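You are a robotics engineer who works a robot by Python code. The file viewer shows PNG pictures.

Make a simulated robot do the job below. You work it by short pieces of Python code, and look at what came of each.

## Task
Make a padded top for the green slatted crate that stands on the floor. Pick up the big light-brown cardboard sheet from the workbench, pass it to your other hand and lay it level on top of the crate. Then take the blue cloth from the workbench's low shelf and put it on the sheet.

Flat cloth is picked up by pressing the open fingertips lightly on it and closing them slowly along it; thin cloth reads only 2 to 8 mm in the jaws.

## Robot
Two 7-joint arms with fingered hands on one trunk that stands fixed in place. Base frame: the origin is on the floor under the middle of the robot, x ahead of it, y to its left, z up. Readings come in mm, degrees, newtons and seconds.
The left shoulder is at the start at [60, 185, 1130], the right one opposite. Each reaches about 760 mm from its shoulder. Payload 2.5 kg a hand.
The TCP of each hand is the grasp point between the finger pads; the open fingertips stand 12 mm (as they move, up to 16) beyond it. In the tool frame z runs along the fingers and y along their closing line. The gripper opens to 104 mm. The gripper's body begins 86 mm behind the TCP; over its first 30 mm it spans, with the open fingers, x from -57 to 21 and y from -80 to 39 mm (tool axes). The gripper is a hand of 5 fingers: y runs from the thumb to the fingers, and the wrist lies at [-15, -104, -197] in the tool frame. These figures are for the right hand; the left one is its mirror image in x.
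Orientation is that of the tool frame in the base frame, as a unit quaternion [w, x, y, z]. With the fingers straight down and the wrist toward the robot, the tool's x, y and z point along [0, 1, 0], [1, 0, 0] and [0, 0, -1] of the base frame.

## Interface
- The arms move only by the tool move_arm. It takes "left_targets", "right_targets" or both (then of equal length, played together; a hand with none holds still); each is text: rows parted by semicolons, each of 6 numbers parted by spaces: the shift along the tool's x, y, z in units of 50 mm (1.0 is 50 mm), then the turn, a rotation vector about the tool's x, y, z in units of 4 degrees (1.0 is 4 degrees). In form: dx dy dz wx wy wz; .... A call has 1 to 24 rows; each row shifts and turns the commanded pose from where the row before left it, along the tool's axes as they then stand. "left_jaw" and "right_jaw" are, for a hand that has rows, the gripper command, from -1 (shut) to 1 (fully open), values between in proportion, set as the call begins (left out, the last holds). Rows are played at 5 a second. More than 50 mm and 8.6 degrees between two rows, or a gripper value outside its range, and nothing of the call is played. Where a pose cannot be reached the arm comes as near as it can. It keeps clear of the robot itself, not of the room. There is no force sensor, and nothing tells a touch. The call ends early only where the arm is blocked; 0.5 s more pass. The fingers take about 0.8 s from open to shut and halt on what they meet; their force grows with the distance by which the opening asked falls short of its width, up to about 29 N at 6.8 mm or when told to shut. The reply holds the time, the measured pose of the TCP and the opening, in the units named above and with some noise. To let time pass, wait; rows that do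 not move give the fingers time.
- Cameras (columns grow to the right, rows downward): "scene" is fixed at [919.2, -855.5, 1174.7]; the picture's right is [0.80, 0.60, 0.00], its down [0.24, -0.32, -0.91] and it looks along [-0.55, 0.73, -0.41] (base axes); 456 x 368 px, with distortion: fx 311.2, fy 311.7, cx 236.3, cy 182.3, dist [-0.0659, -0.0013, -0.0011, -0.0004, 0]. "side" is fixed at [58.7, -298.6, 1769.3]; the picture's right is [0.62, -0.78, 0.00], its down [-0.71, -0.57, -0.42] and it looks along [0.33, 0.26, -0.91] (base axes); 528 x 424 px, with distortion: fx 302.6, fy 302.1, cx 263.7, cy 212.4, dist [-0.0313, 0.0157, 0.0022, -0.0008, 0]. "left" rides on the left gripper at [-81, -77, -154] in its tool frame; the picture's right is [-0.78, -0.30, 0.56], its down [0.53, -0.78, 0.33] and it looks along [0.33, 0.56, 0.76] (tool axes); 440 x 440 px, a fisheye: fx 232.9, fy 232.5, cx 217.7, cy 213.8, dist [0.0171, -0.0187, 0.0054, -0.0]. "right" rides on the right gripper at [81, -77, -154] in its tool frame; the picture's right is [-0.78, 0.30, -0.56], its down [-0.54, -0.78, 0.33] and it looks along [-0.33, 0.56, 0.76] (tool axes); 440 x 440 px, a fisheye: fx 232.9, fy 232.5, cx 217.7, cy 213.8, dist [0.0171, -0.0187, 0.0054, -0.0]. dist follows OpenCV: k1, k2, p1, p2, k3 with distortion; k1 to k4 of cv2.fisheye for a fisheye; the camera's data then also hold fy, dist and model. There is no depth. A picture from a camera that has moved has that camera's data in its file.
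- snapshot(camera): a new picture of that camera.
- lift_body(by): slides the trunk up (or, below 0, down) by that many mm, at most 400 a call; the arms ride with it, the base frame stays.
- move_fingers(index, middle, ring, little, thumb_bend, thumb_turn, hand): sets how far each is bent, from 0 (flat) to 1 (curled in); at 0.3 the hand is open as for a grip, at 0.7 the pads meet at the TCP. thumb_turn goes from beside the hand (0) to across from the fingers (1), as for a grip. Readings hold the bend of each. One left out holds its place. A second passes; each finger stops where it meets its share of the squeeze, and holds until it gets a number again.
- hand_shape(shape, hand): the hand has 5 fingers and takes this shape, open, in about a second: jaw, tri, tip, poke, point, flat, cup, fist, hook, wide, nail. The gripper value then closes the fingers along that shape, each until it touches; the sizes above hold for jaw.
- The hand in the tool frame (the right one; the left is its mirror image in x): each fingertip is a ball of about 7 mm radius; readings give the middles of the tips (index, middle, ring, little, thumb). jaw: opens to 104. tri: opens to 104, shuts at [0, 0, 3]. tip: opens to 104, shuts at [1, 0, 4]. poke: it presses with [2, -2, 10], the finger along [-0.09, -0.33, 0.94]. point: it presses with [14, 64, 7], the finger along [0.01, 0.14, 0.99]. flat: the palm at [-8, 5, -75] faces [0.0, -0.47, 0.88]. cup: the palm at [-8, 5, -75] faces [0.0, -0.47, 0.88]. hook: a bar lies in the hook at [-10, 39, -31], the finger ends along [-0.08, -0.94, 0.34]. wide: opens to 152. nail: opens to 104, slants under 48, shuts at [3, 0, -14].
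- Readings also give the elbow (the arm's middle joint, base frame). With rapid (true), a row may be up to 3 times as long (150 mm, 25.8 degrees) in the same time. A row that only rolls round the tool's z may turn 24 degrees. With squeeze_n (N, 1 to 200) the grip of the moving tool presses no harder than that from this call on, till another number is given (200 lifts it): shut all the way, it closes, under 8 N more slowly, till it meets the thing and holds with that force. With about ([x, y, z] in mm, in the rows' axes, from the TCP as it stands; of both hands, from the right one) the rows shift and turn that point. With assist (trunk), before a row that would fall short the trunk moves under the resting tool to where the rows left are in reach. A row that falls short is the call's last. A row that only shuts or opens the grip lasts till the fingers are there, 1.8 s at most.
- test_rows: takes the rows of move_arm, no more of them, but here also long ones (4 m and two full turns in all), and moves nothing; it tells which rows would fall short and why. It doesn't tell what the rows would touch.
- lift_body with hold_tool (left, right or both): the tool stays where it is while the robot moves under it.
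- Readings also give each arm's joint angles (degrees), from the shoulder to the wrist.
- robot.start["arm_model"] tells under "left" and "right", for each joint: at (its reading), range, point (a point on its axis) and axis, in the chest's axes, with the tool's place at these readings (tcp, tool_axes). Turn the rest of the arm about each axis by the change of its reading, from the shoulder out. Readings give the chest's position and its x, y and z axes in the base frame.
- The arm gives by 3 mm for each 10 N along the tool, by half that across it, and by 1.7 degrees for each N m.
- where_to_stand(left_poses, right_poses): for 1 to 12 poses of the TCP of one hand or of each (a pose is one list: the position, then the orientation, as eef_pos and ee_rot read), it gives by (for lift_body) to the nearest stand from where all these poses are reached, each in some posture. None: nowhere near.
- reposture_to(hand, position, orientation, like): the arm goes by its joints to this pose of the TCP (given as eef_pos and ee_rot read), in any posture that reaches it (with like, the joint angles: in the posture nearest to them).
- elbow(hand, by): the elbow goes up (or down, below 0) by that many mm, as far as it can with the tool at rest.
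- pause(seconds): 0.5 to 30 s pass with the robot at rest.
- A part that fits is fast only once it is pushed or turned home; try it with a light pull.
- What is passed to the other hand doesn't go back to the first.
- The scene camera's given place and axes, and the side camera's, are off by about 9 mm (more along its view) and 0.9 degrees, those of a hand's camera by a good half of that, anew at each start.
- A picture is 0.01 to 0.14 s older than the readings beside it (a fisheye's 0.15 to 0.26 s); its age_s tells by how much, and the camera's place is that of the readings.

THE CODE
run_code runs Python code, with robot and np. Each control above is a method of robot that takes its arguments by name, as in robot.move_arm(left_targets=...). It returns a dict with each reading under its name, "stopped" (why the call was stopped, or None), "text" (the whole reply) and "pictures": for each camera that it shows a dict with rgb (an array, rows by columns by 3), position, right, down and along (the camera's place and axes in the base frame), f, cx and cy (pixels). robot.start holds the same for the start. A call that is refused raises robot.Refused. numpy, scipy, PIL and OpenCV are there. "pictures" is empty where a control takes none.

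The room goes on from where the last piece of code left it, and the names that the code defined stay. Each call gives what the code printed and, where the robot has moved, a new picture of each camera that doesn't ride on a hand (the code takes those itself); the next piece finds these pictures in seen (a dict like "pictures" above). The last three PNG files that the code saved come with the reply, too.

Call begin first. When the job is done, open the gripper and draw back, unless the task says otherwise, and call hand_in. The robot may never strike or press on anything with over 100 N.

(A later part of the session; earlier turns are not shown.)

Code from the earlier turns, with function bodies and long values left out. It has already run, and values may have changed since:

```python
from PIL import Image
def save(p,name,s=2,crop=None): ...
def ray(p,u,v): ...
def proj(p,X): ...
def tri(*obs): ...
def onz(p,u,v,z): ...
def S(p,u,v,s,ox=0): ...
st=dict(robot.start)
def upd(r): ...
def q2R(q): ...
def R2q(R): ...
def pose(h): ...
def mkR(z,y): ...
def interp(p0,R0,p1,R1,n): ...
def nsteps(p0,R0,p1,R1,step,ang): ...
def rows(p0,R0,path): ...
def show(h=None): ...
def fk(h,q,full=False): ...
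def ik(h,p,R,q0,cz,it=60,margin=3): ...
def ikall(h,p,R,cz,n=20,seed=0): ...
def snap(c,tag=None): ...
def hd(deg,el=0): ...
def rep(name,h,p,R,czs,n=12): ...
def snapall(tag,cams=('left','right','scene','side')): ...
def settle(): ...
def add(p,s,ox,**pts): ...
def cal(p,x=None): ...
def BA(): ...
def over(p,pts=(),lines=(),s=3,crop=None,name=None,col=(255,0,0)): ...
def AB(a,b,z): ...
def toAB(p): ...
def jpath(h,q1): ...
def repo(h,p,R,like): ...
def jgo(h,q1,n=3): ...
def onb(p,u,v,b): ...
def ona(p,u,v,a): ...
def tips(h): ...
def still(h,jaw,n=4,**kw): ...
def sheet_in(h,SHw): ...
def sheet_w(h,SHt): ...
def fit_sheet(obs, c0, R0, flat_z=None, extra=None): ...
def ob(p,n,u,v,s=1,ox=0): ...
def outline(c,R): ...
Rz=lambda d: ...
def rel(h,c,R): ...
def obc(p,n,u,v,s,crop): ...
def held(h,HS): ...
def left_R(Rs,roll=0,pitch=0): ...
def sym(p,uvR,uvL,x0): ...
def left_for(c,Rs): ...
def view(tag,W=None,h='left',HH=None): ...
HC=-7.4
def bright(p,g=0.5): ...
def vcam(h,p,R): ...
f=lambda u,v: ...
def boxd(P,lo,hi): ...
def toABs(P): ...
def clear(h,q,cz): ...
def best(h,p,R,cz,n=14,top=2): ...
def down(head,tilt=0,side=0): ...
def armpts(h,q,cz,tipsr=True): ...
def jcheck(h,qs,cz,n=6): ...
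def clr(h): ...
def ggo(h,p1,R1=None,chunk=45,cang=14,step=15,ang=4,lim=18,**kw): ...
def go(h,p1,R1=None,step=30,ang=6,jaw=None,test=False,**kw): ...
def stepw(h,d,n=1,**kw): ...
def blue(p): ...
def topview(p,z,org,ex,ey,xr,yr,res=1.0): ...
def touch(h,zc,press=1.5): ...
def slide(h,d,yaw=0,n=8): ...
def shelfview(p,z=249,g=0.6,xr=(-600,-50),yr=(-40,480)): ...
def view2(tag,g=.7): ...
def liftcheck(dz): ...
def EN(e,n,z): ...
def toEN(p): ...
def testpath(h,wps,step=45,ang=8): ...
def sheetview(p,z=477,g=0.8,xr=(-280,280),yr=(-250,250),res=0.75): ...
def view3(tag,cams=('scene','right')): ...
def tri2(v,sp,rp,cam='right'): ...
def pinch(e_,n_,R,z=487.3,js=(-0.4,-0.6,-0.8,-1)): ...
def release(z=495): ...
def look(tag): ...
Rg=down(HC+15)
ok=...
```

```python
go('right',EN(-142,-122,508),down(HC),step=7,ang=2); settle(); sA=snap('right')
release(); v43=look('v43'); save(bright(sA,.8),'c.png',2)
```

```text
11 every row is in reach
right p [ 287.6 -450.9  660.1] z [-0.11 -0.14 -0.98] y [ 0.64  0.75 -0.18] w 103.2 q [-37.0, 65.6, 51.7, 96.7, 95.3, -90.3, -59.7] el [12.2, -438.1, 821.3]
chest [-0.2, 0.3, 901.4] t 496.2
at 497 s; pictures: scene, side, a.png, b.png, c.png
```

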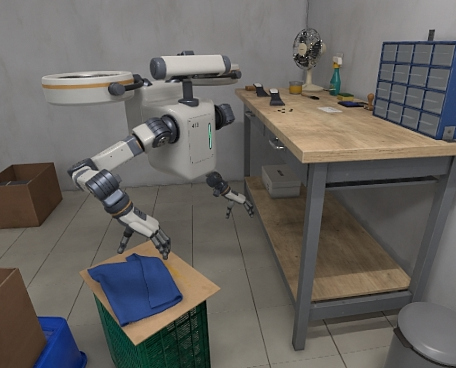

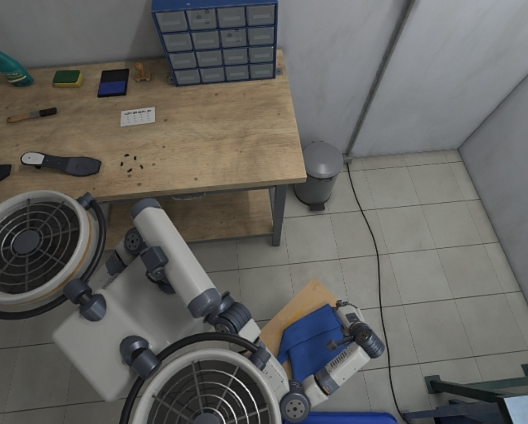

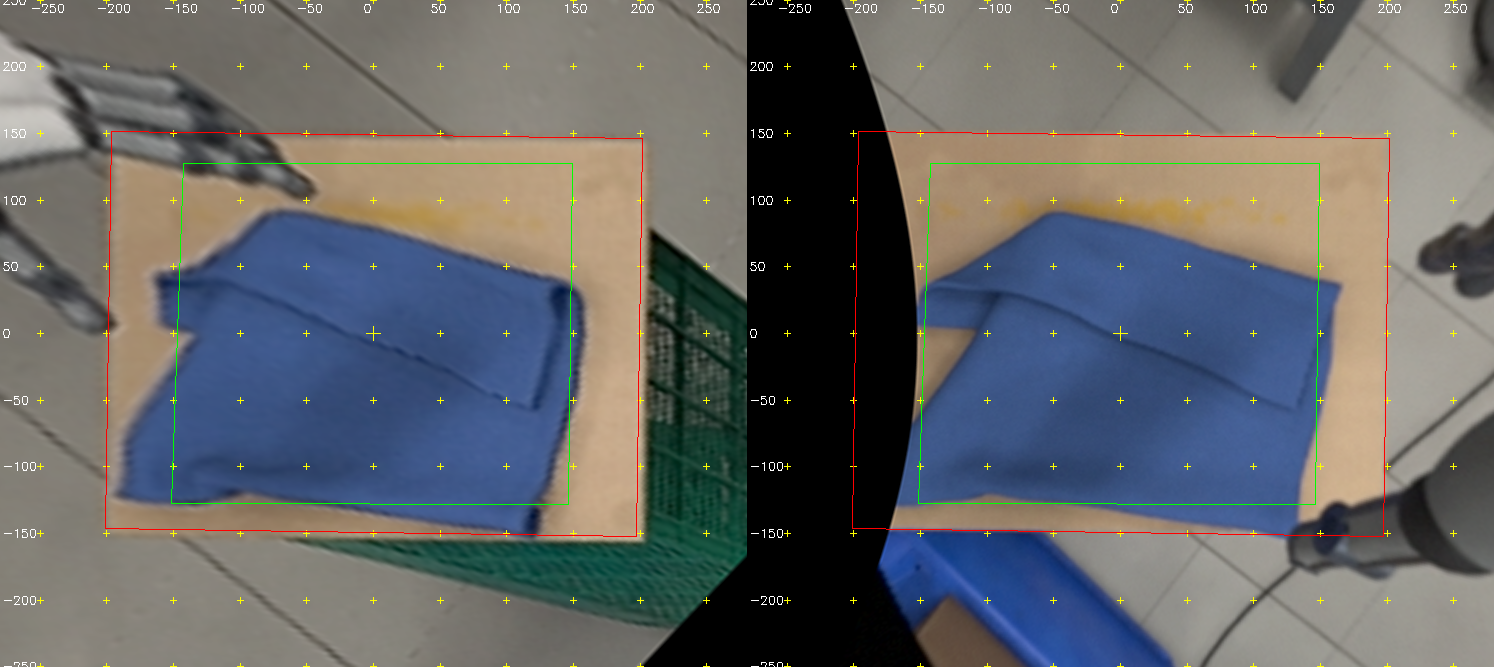

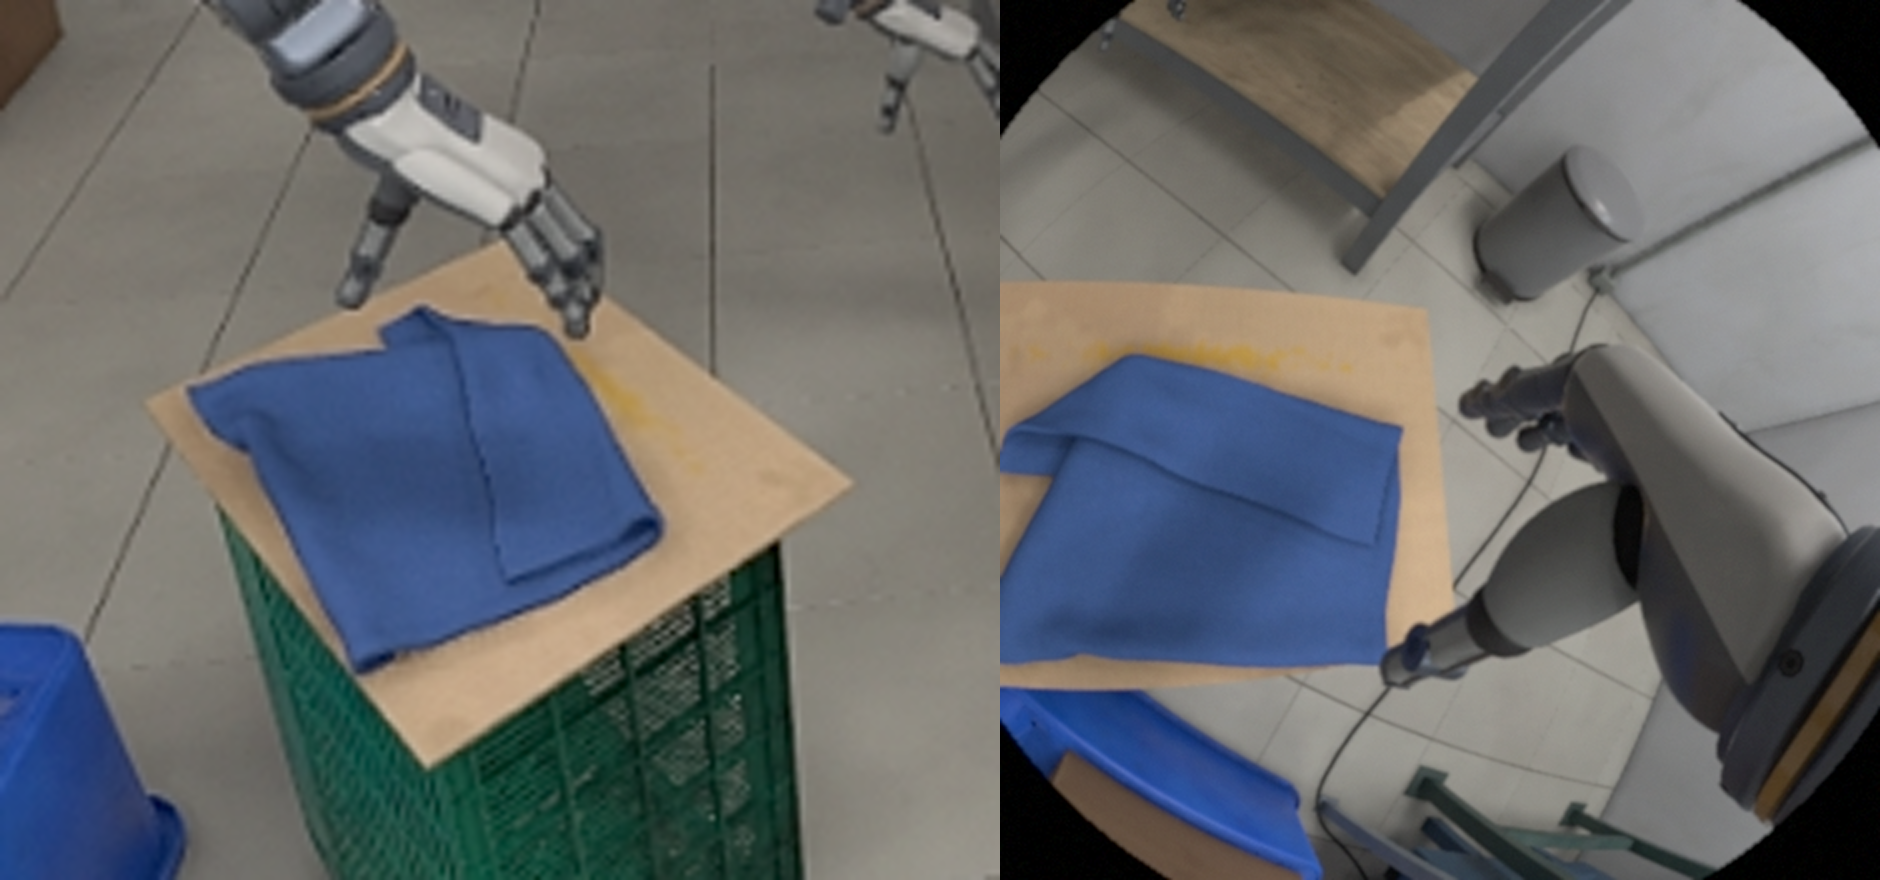

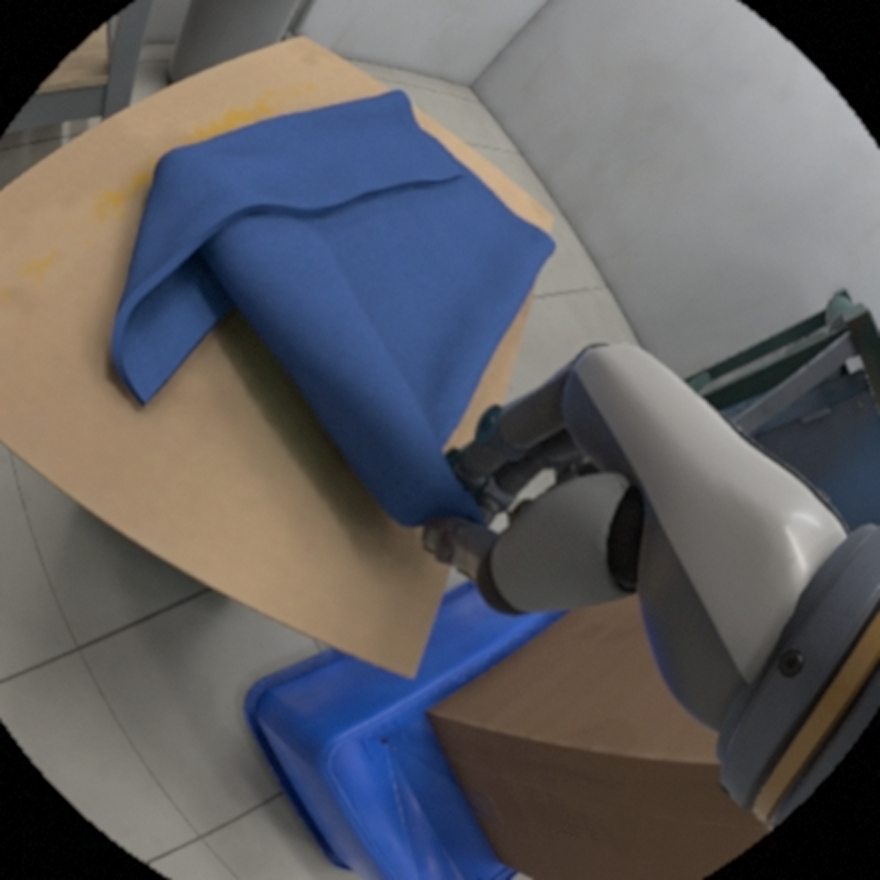

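```python
show('right'); show('left')
view3('now')
```

```text
right p [ 287.6 -450.9  660.1] z [-0.11 -0.14 -0.98] y [ 0.64  0.75 -0.18] w 103.2 q [-37.0, 65.6, 51.7, 96.7, 95.3, -90.3, -59.7] el [12.2, -438.1, 821.3]
chest [-0.2, 0.3, 901.4] t 496.2
left p [119.3 219.1 405.2] z [ 0.07  0.05 -1.  ] y [0.82 0.57 0.09] w 96.0 q [-63.5, 13.8, -14.2, 116.5, -64.8, -43.2, 98.1] el [-167.7, 244.5, 767.3]
chest [-0.2, 0.3, 901.4] t 496.2
at 499 s; pictures: a.png, b.png
```

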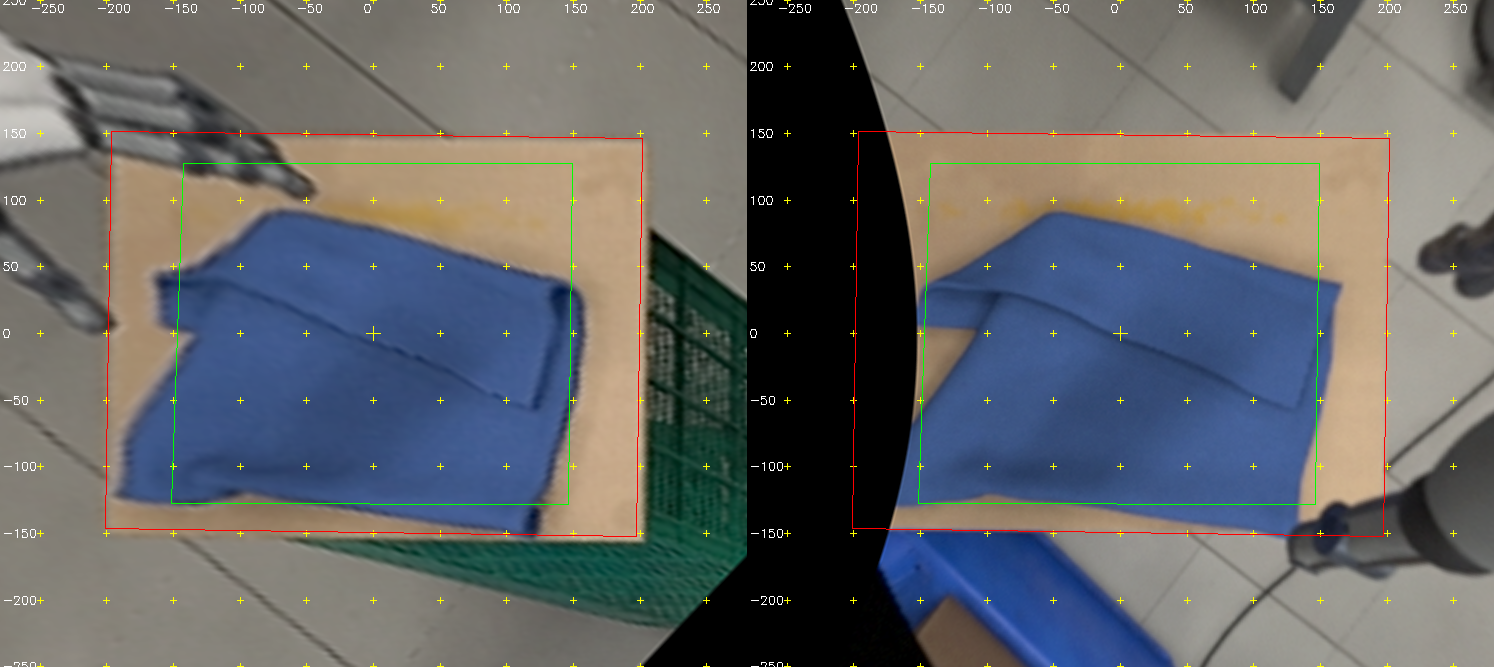

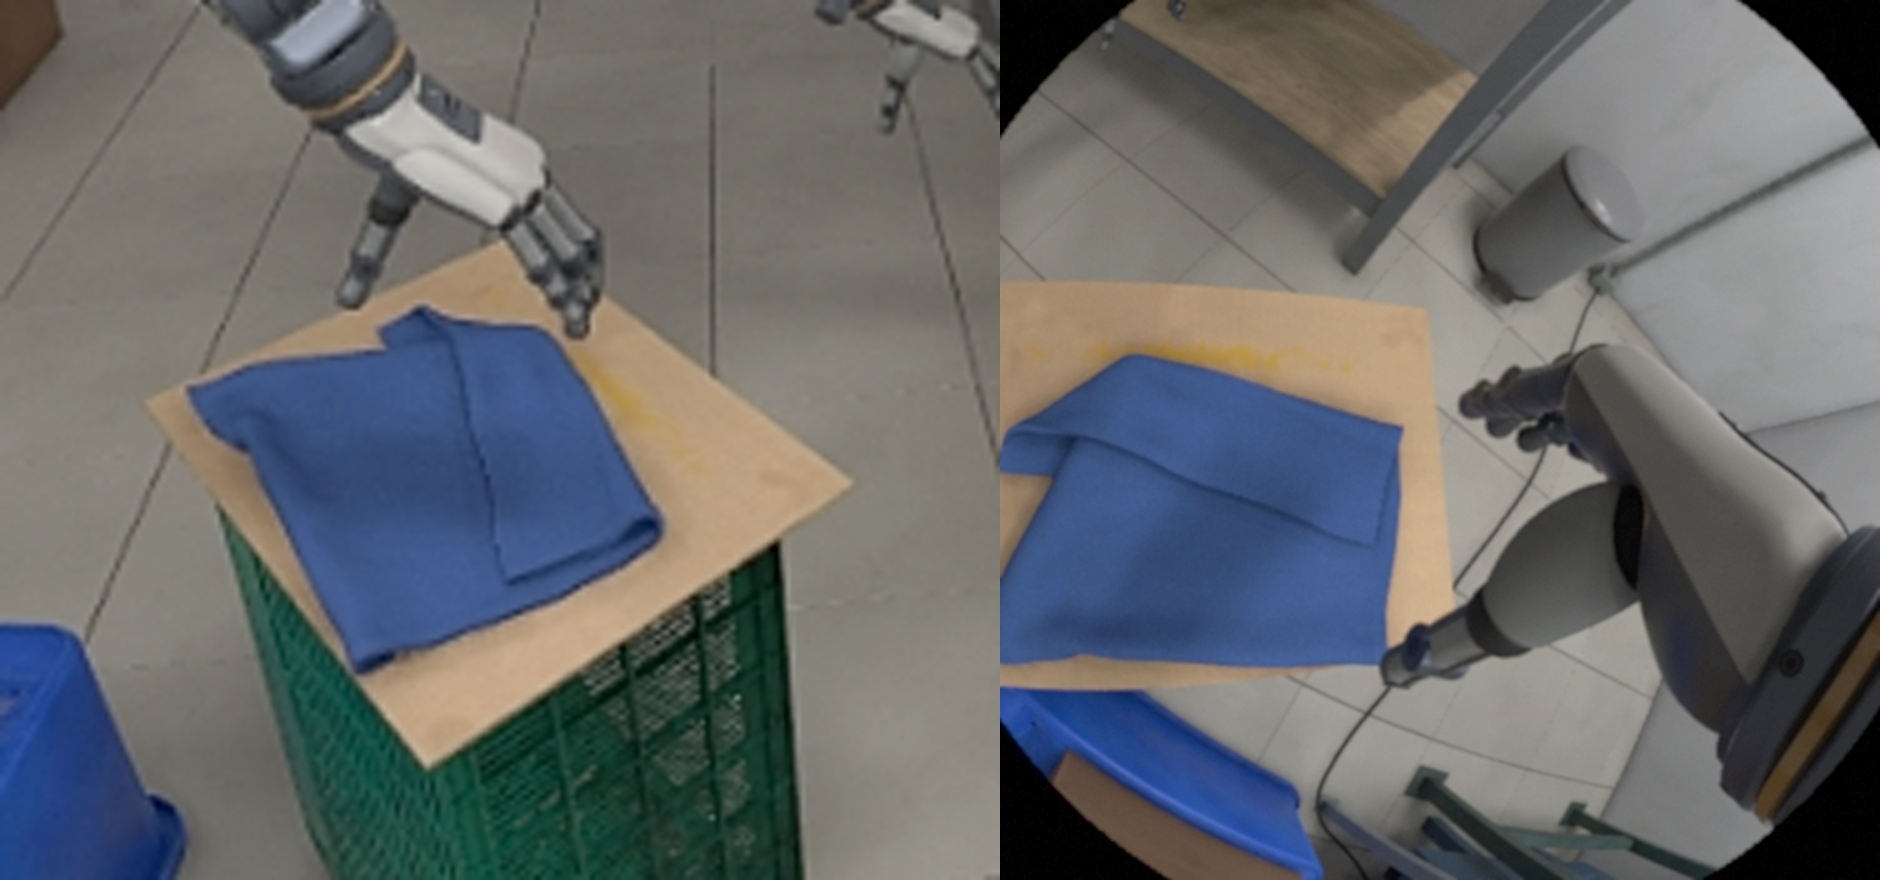

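```python
v=view3('now2')
for a,b in [((506,582),(1374,543)),((655,517),(1401,428)),((360,672),(1385,664)),((548,328),(1135,353)),((852,483),(1428,310))]:
    print(tri2(v,a,b))
Rp=down(HC+12)
testpath('right',[(EN(98,-20,560),Rp),(EN(98,-20,490),Rp),(EN(105,10,545),Rp),(EN(118,55,560),Rp),(EN(130,100,530),Rp),(EN(138,125,500),Rp)],step=45)
```

```text
(array([127.6, -57.4, 484.8]), [2.9, 2.9])
(array([154.7,  30.1, 494.8]), [2.5, 2.5])
(array([ 126.9, -152.4,  484. ]), [0.5, 0.5])
(array([-45.3,  83. , 499. ]), [1.3, 1.3])
(array([201.6, 146. , 475.7]), [1.7, 1.7])
15 every row is in reach
at 503 s; pictures: scene, side, a.png, b.png
```

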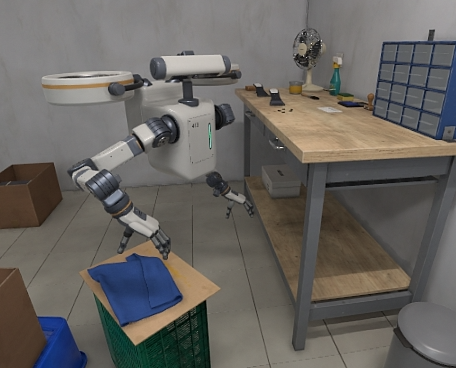

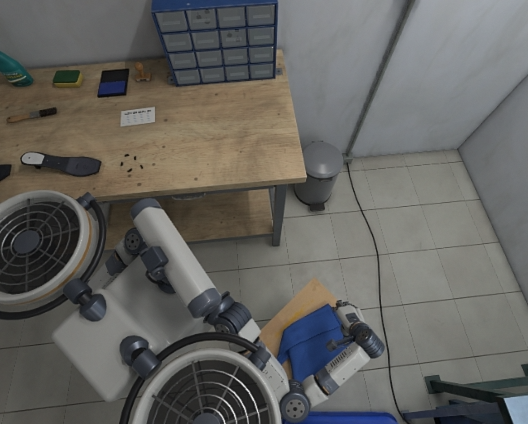

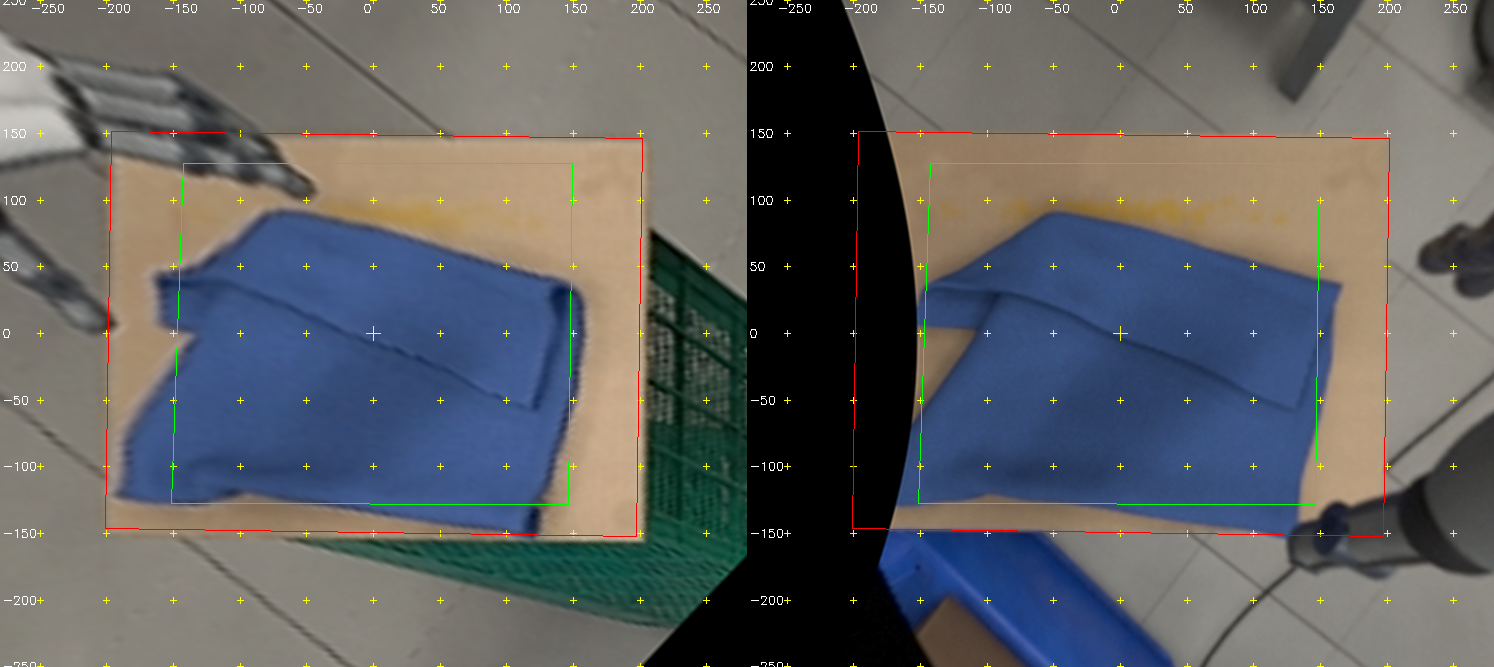

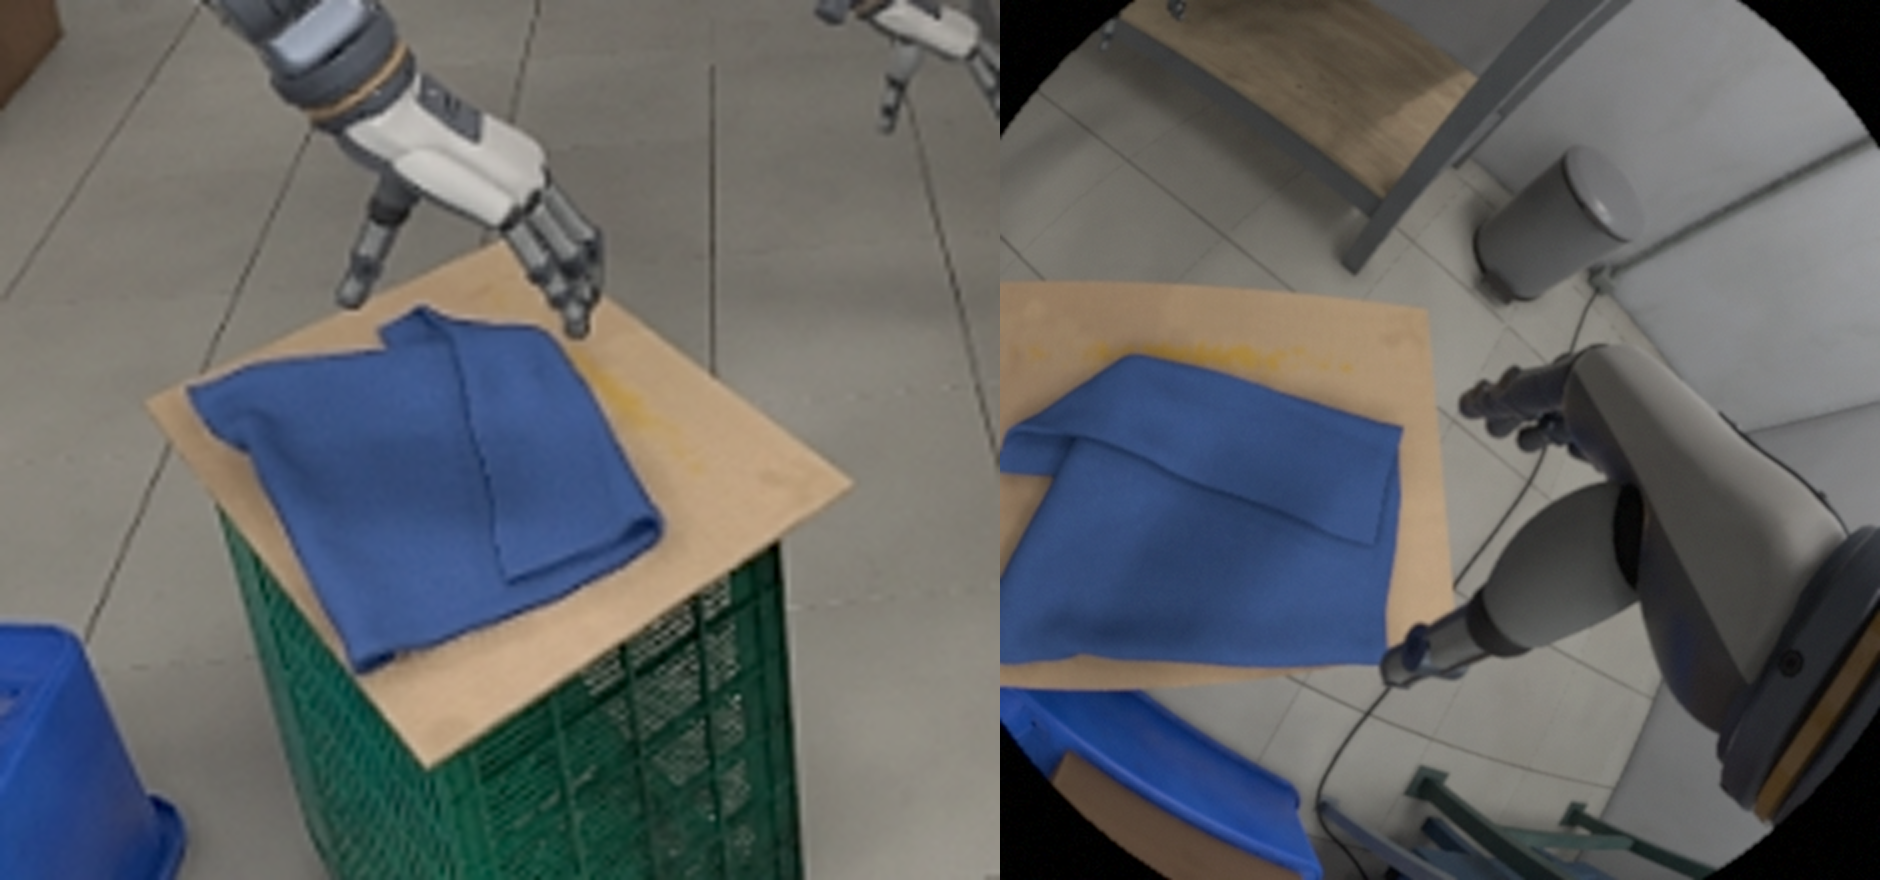

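```python
Rp=down(HC+12)
go('right',EN(102,-20,545),Rp,step=20,ang=4,jaw=-0.15); settle(); show('right')
pinch(102,-20,Rp,z=491.5)
stepw('right',[0,0,12],3); 
go('right',EN(103,-12,522),Rp,step=5); settle(); show('right')
v=view3('p3')
```

```text
right p [ 299.8 -432.8  543.9] z [ 0.  0. -1.] y [1.   0.08 0.  ] w 43.4 q [-37.6, 40.2, 40.6, 107.9, 66.3, -59.1, -24.3] el [-47.8, -368.9, 737.4]
chest [-0.3, 0.1, 903.2] t 508.4
down [102.4 -19.7 493. ] 44.5 [489.5 488.9 492.8 504.4 489.6]
-0.4 25.6; -0.6 14.6; -0.8 10.0; -1 5.0; 1.2 [102.3 -20.3 492.5]
right p [ 302.  -427.2  522.3] z [-0. -0. -1.] y [ 1.    0.08 -0.  ] w 0.5 q [-36.1, 38.9, 36.5, 106.1, 63.6, -56.3, -24.8] el [-47.9, -364.6, 729.5]
chest [-0.3, 0.1, 903.2] t 522.8
at 523 s; pictures: scene, side, a.png, b.png
```

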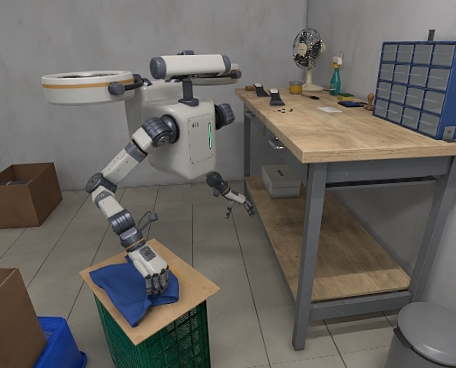

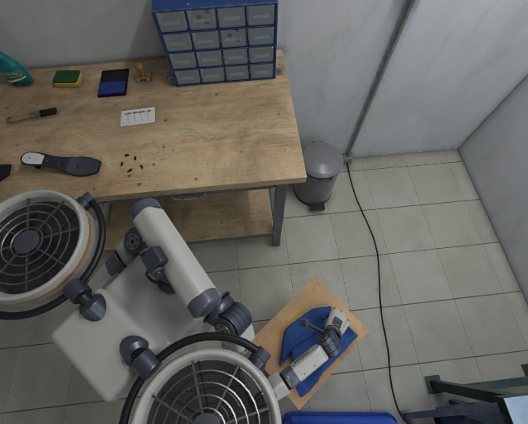

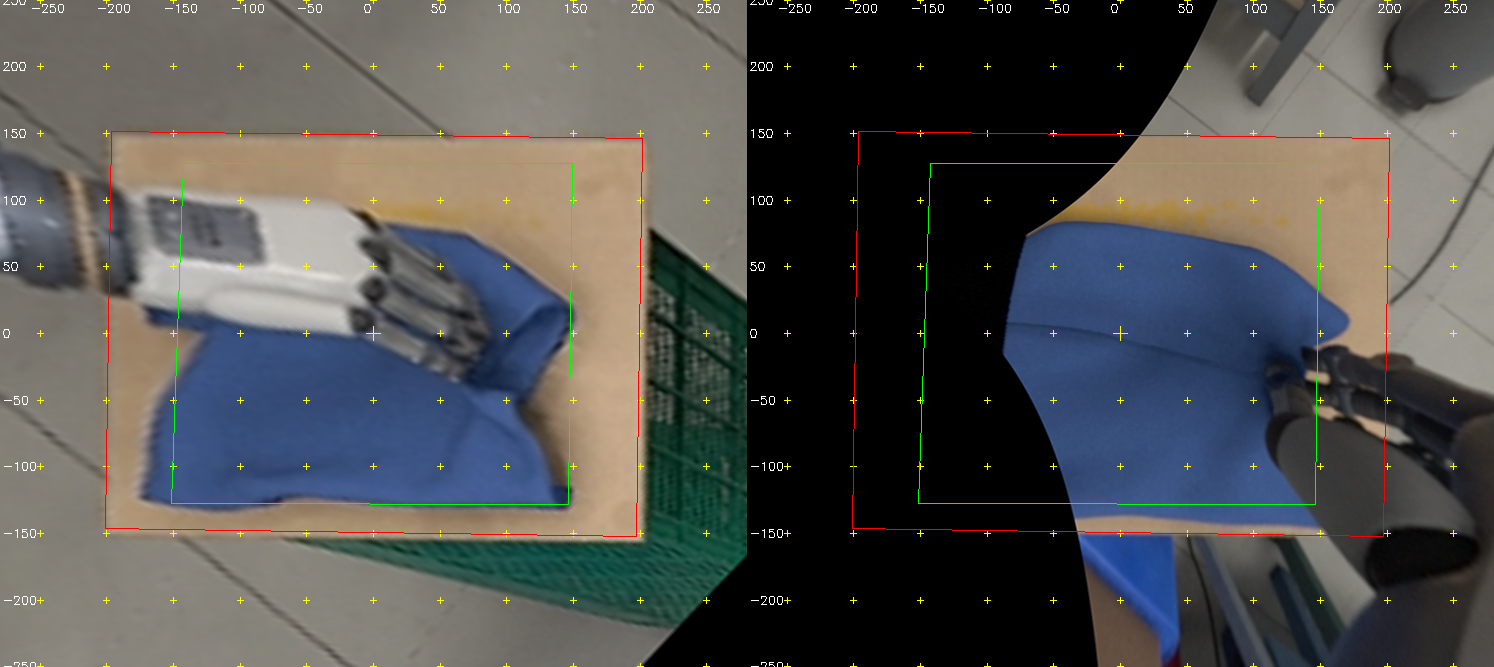

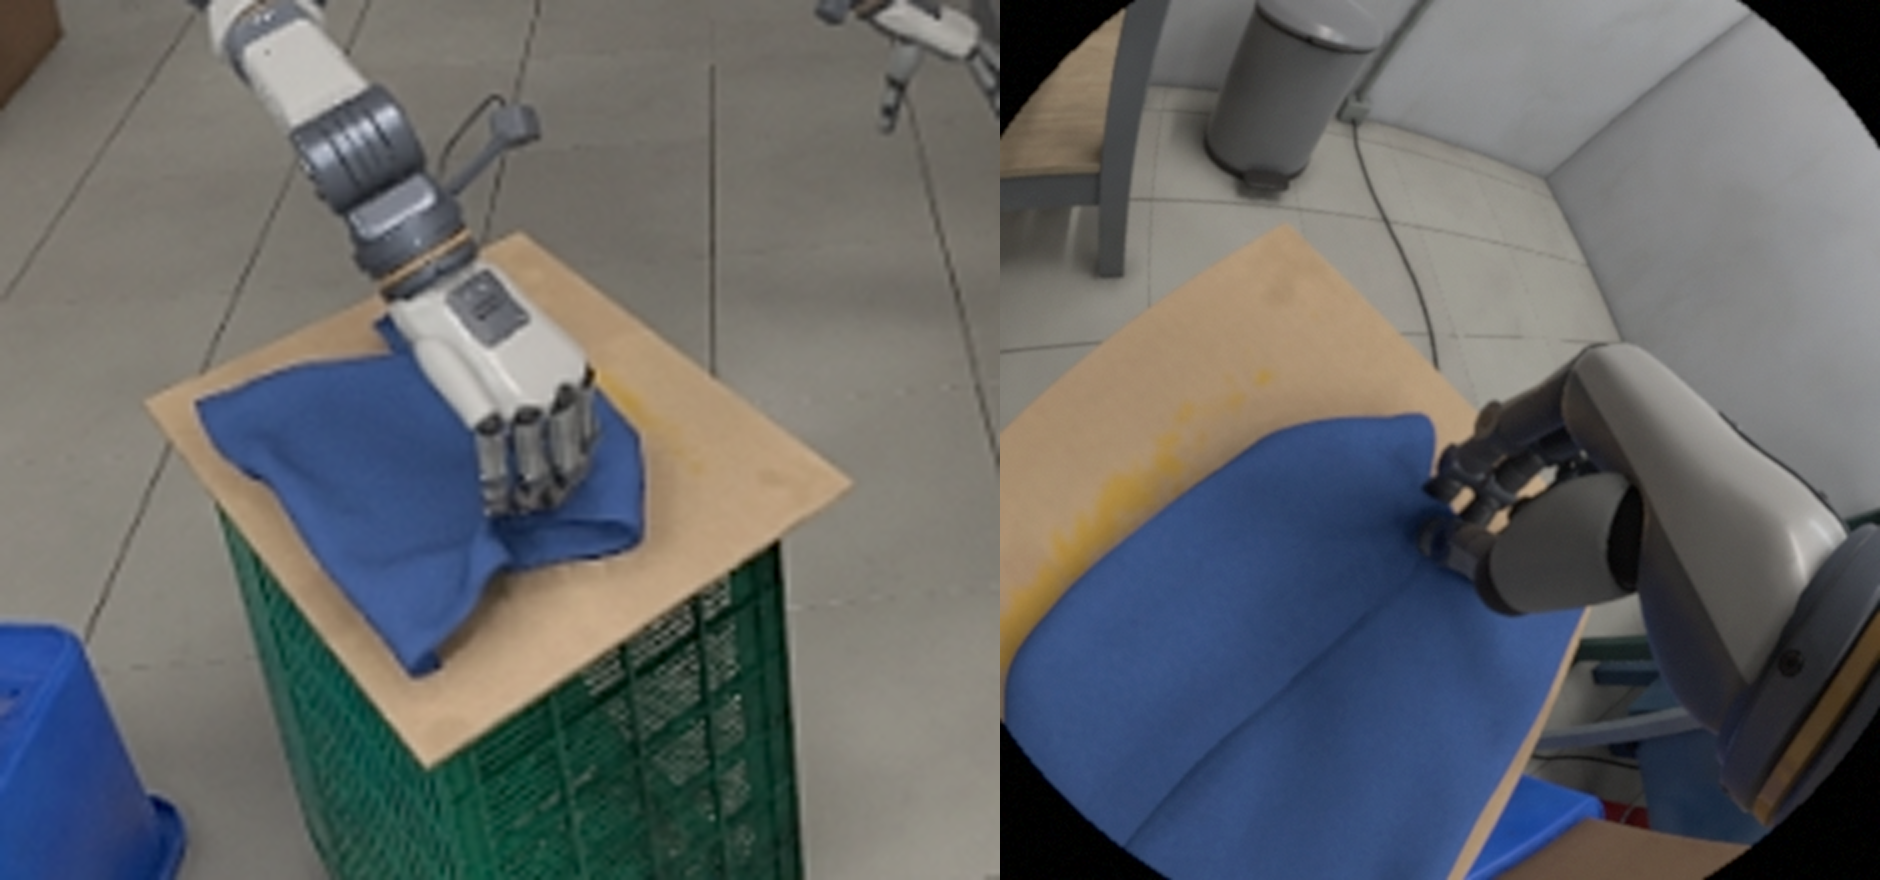

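```python
go('right',EN(108,-24,505),Rp,step=5)
release(z=499)
v=look('p3b')
```

```text
6 every row is in reach
right p [ 287.2 -452.6  659.5] z [-0.12 -0.13 -0.98] y [ 0.64  0.75 -0.17] w 97.9 q [-36.1, 65.5, 51.1, 95.8, 95.5, -90.8, -60.0] el [13.3, -437.1, 815.8]
chest [-0.3, 0.1, 903.2] t 534.9
at 535 s; pictures: scene, side, a.png, b.png
```

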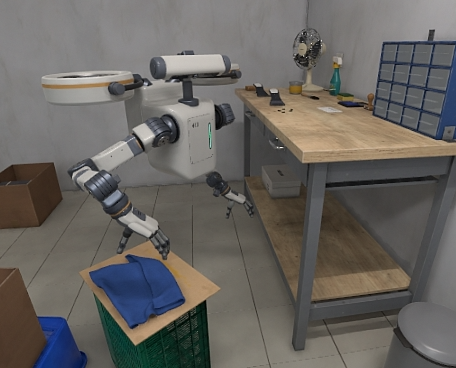

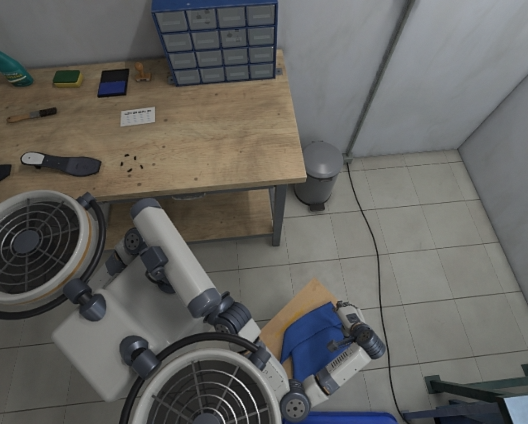

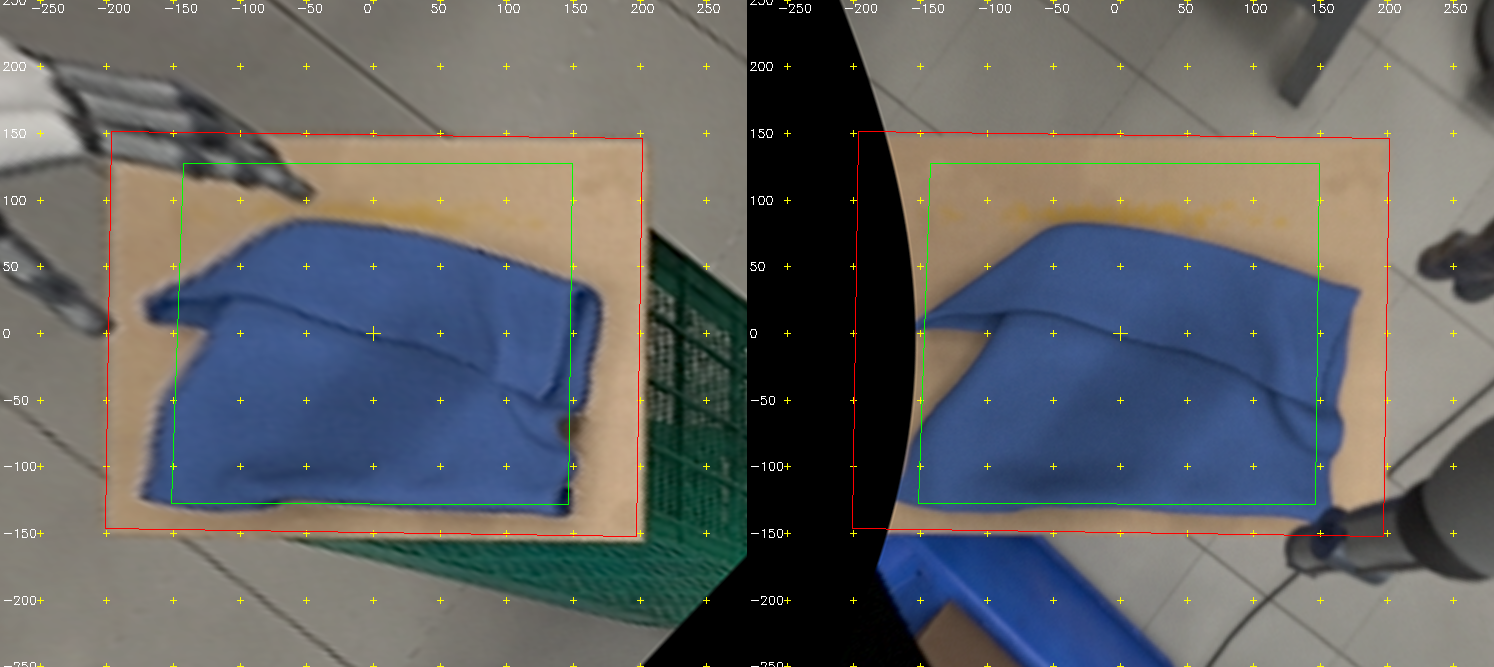

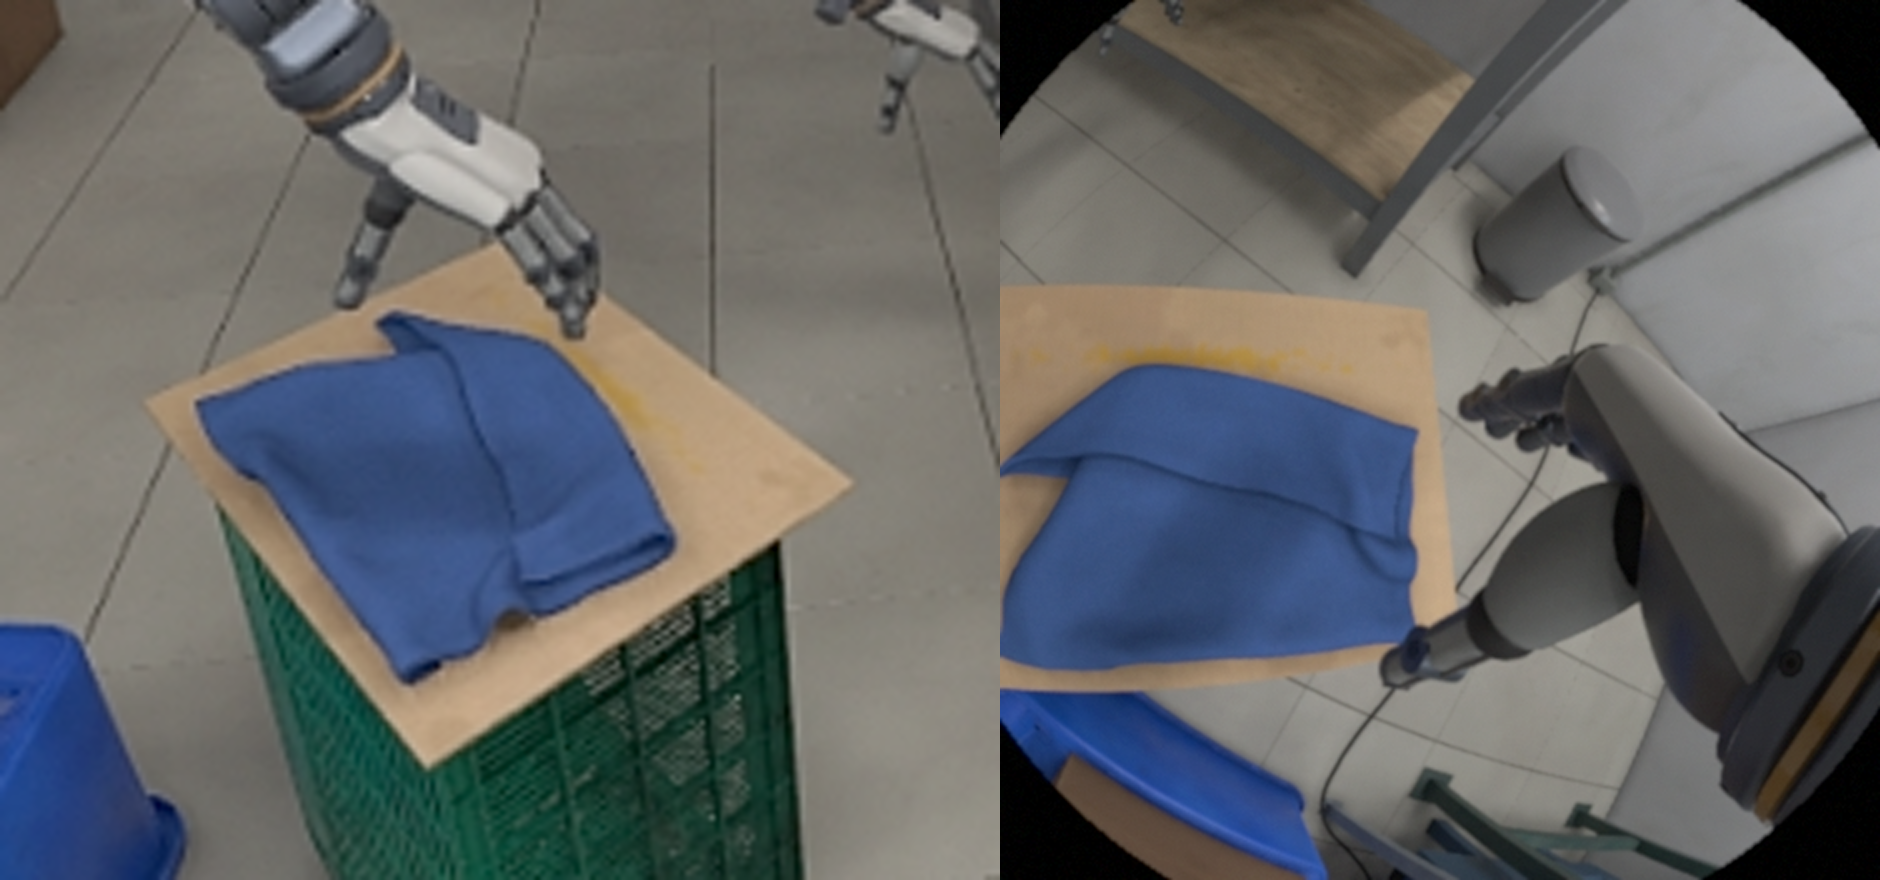

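```python
for a,b in [((522,583),(1397,538)),((668,535),(1417,431)),((516,548),(1362,527)),((600,560),(1398,487)),((513,609),(1416,567)),((852,483),(1428,310))]:
    print(tri2(v,a,b))
im=Image.fromarray(bright(v['scene'],.8)['rgb'] if isinstance(bright(v['scene'],.8),dict) else bright(v['scene'],.8)).crop((120,275,200,335)).resize((960,720),Image.BICUBIC)
r_=bright(v['right'],.8); r_=r_['rgb'] if isinstance(r_,dict) else r_
im2=Image.fromarray(r_).crop((140,200,230,320)).resize((540,720),Image.BICUBIC)
Image.fromarray(np.hstack([np.array(im),np.array(im2)])).save('c.png')
```

```text
(array([143.1, -56.2, 494. ]), [1.8, 1.8])
(array([170.2,  26.8, 492.6]), [1.5, 1.5])
(array([116.3, -44.4, 493.6]), [1.0, 1.0])
(array([152.8, -13.8, 486.8]), [1.5, 1.5])
(array([157.1, -75.9, 496.4]), [2.9, 2.9])
(array([202.4, 144.8, 476.4]), [1.1, 1.1])
at 535 s; pictures: c.png
```

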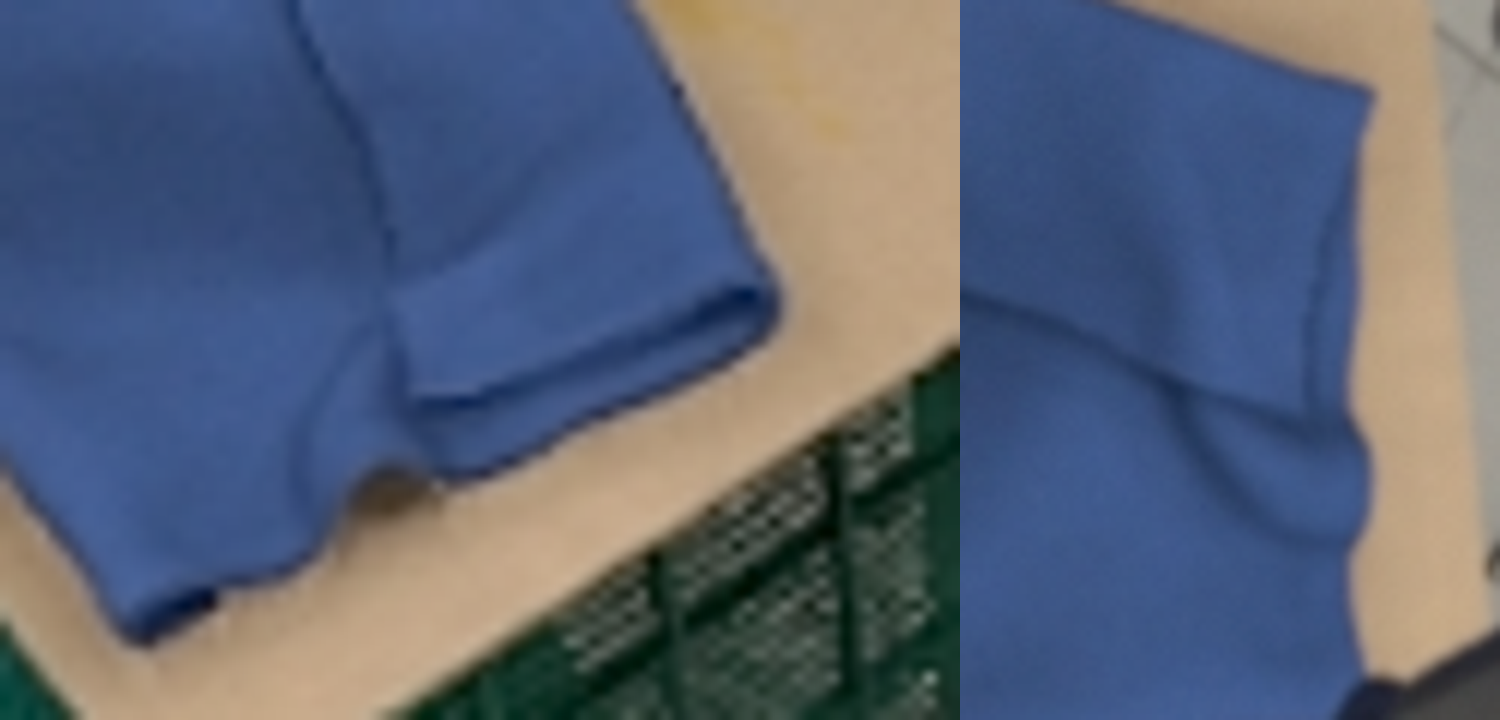

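```python
Rp=down(HC+0)
print(testpath('right',[(EN(130,-26,550),Rp),(EN(130,-26,495),Rp),(EN(132,10,545),Rp),(EN(140,55,555),Rp),(EN(145,100,530),Rp),(EN(150,125,500),Rp)],step=45))
go('right',EN(130,-26,560),Rp,step=20,ang=4); 
r=upd(robot.hand_shape(shape='tri',hand='right'))
still('right',-0.2,5); settle(); show('right')
print([toEN(t) for t in tips('right')])
go('right',EN(130,-26,515),Rp,step=8); settle()
print([toEN(t) for t in tips('right')])
v=view3('p4a')
```

```text
17 every row is in reach
True
right p [ 327.3 -441.9  560.2] z [-0. -0. -1.] y [ 0.99 -0.12  0.  ] w 40.7 q [-35.1, 45.0, 37.3, 109.7, 55.8, -58.5, -2.7] el [-31.0, -386.1, 745.4]
chest [0.1, 0.8, 904.4] t 544.5
[array([158.8, -17.1, 556.9]), array([159.8, -33.3, 556. ]), array([125.1, -50.6, 615.3]), array([123.9, -62.6, 623.2]), array([102.2, -26.4, 557.3])]
[array([156.3, -17. , 512.4]), array([157.3, -33.2, 511.5]), array([122.5, -50.5, 570.8]), array([121.4, -62.4, 578.7]), array([ 99.6, -26.2, 512.8])]
at 547 s; pictures: scene, side, a.png, b.png
```

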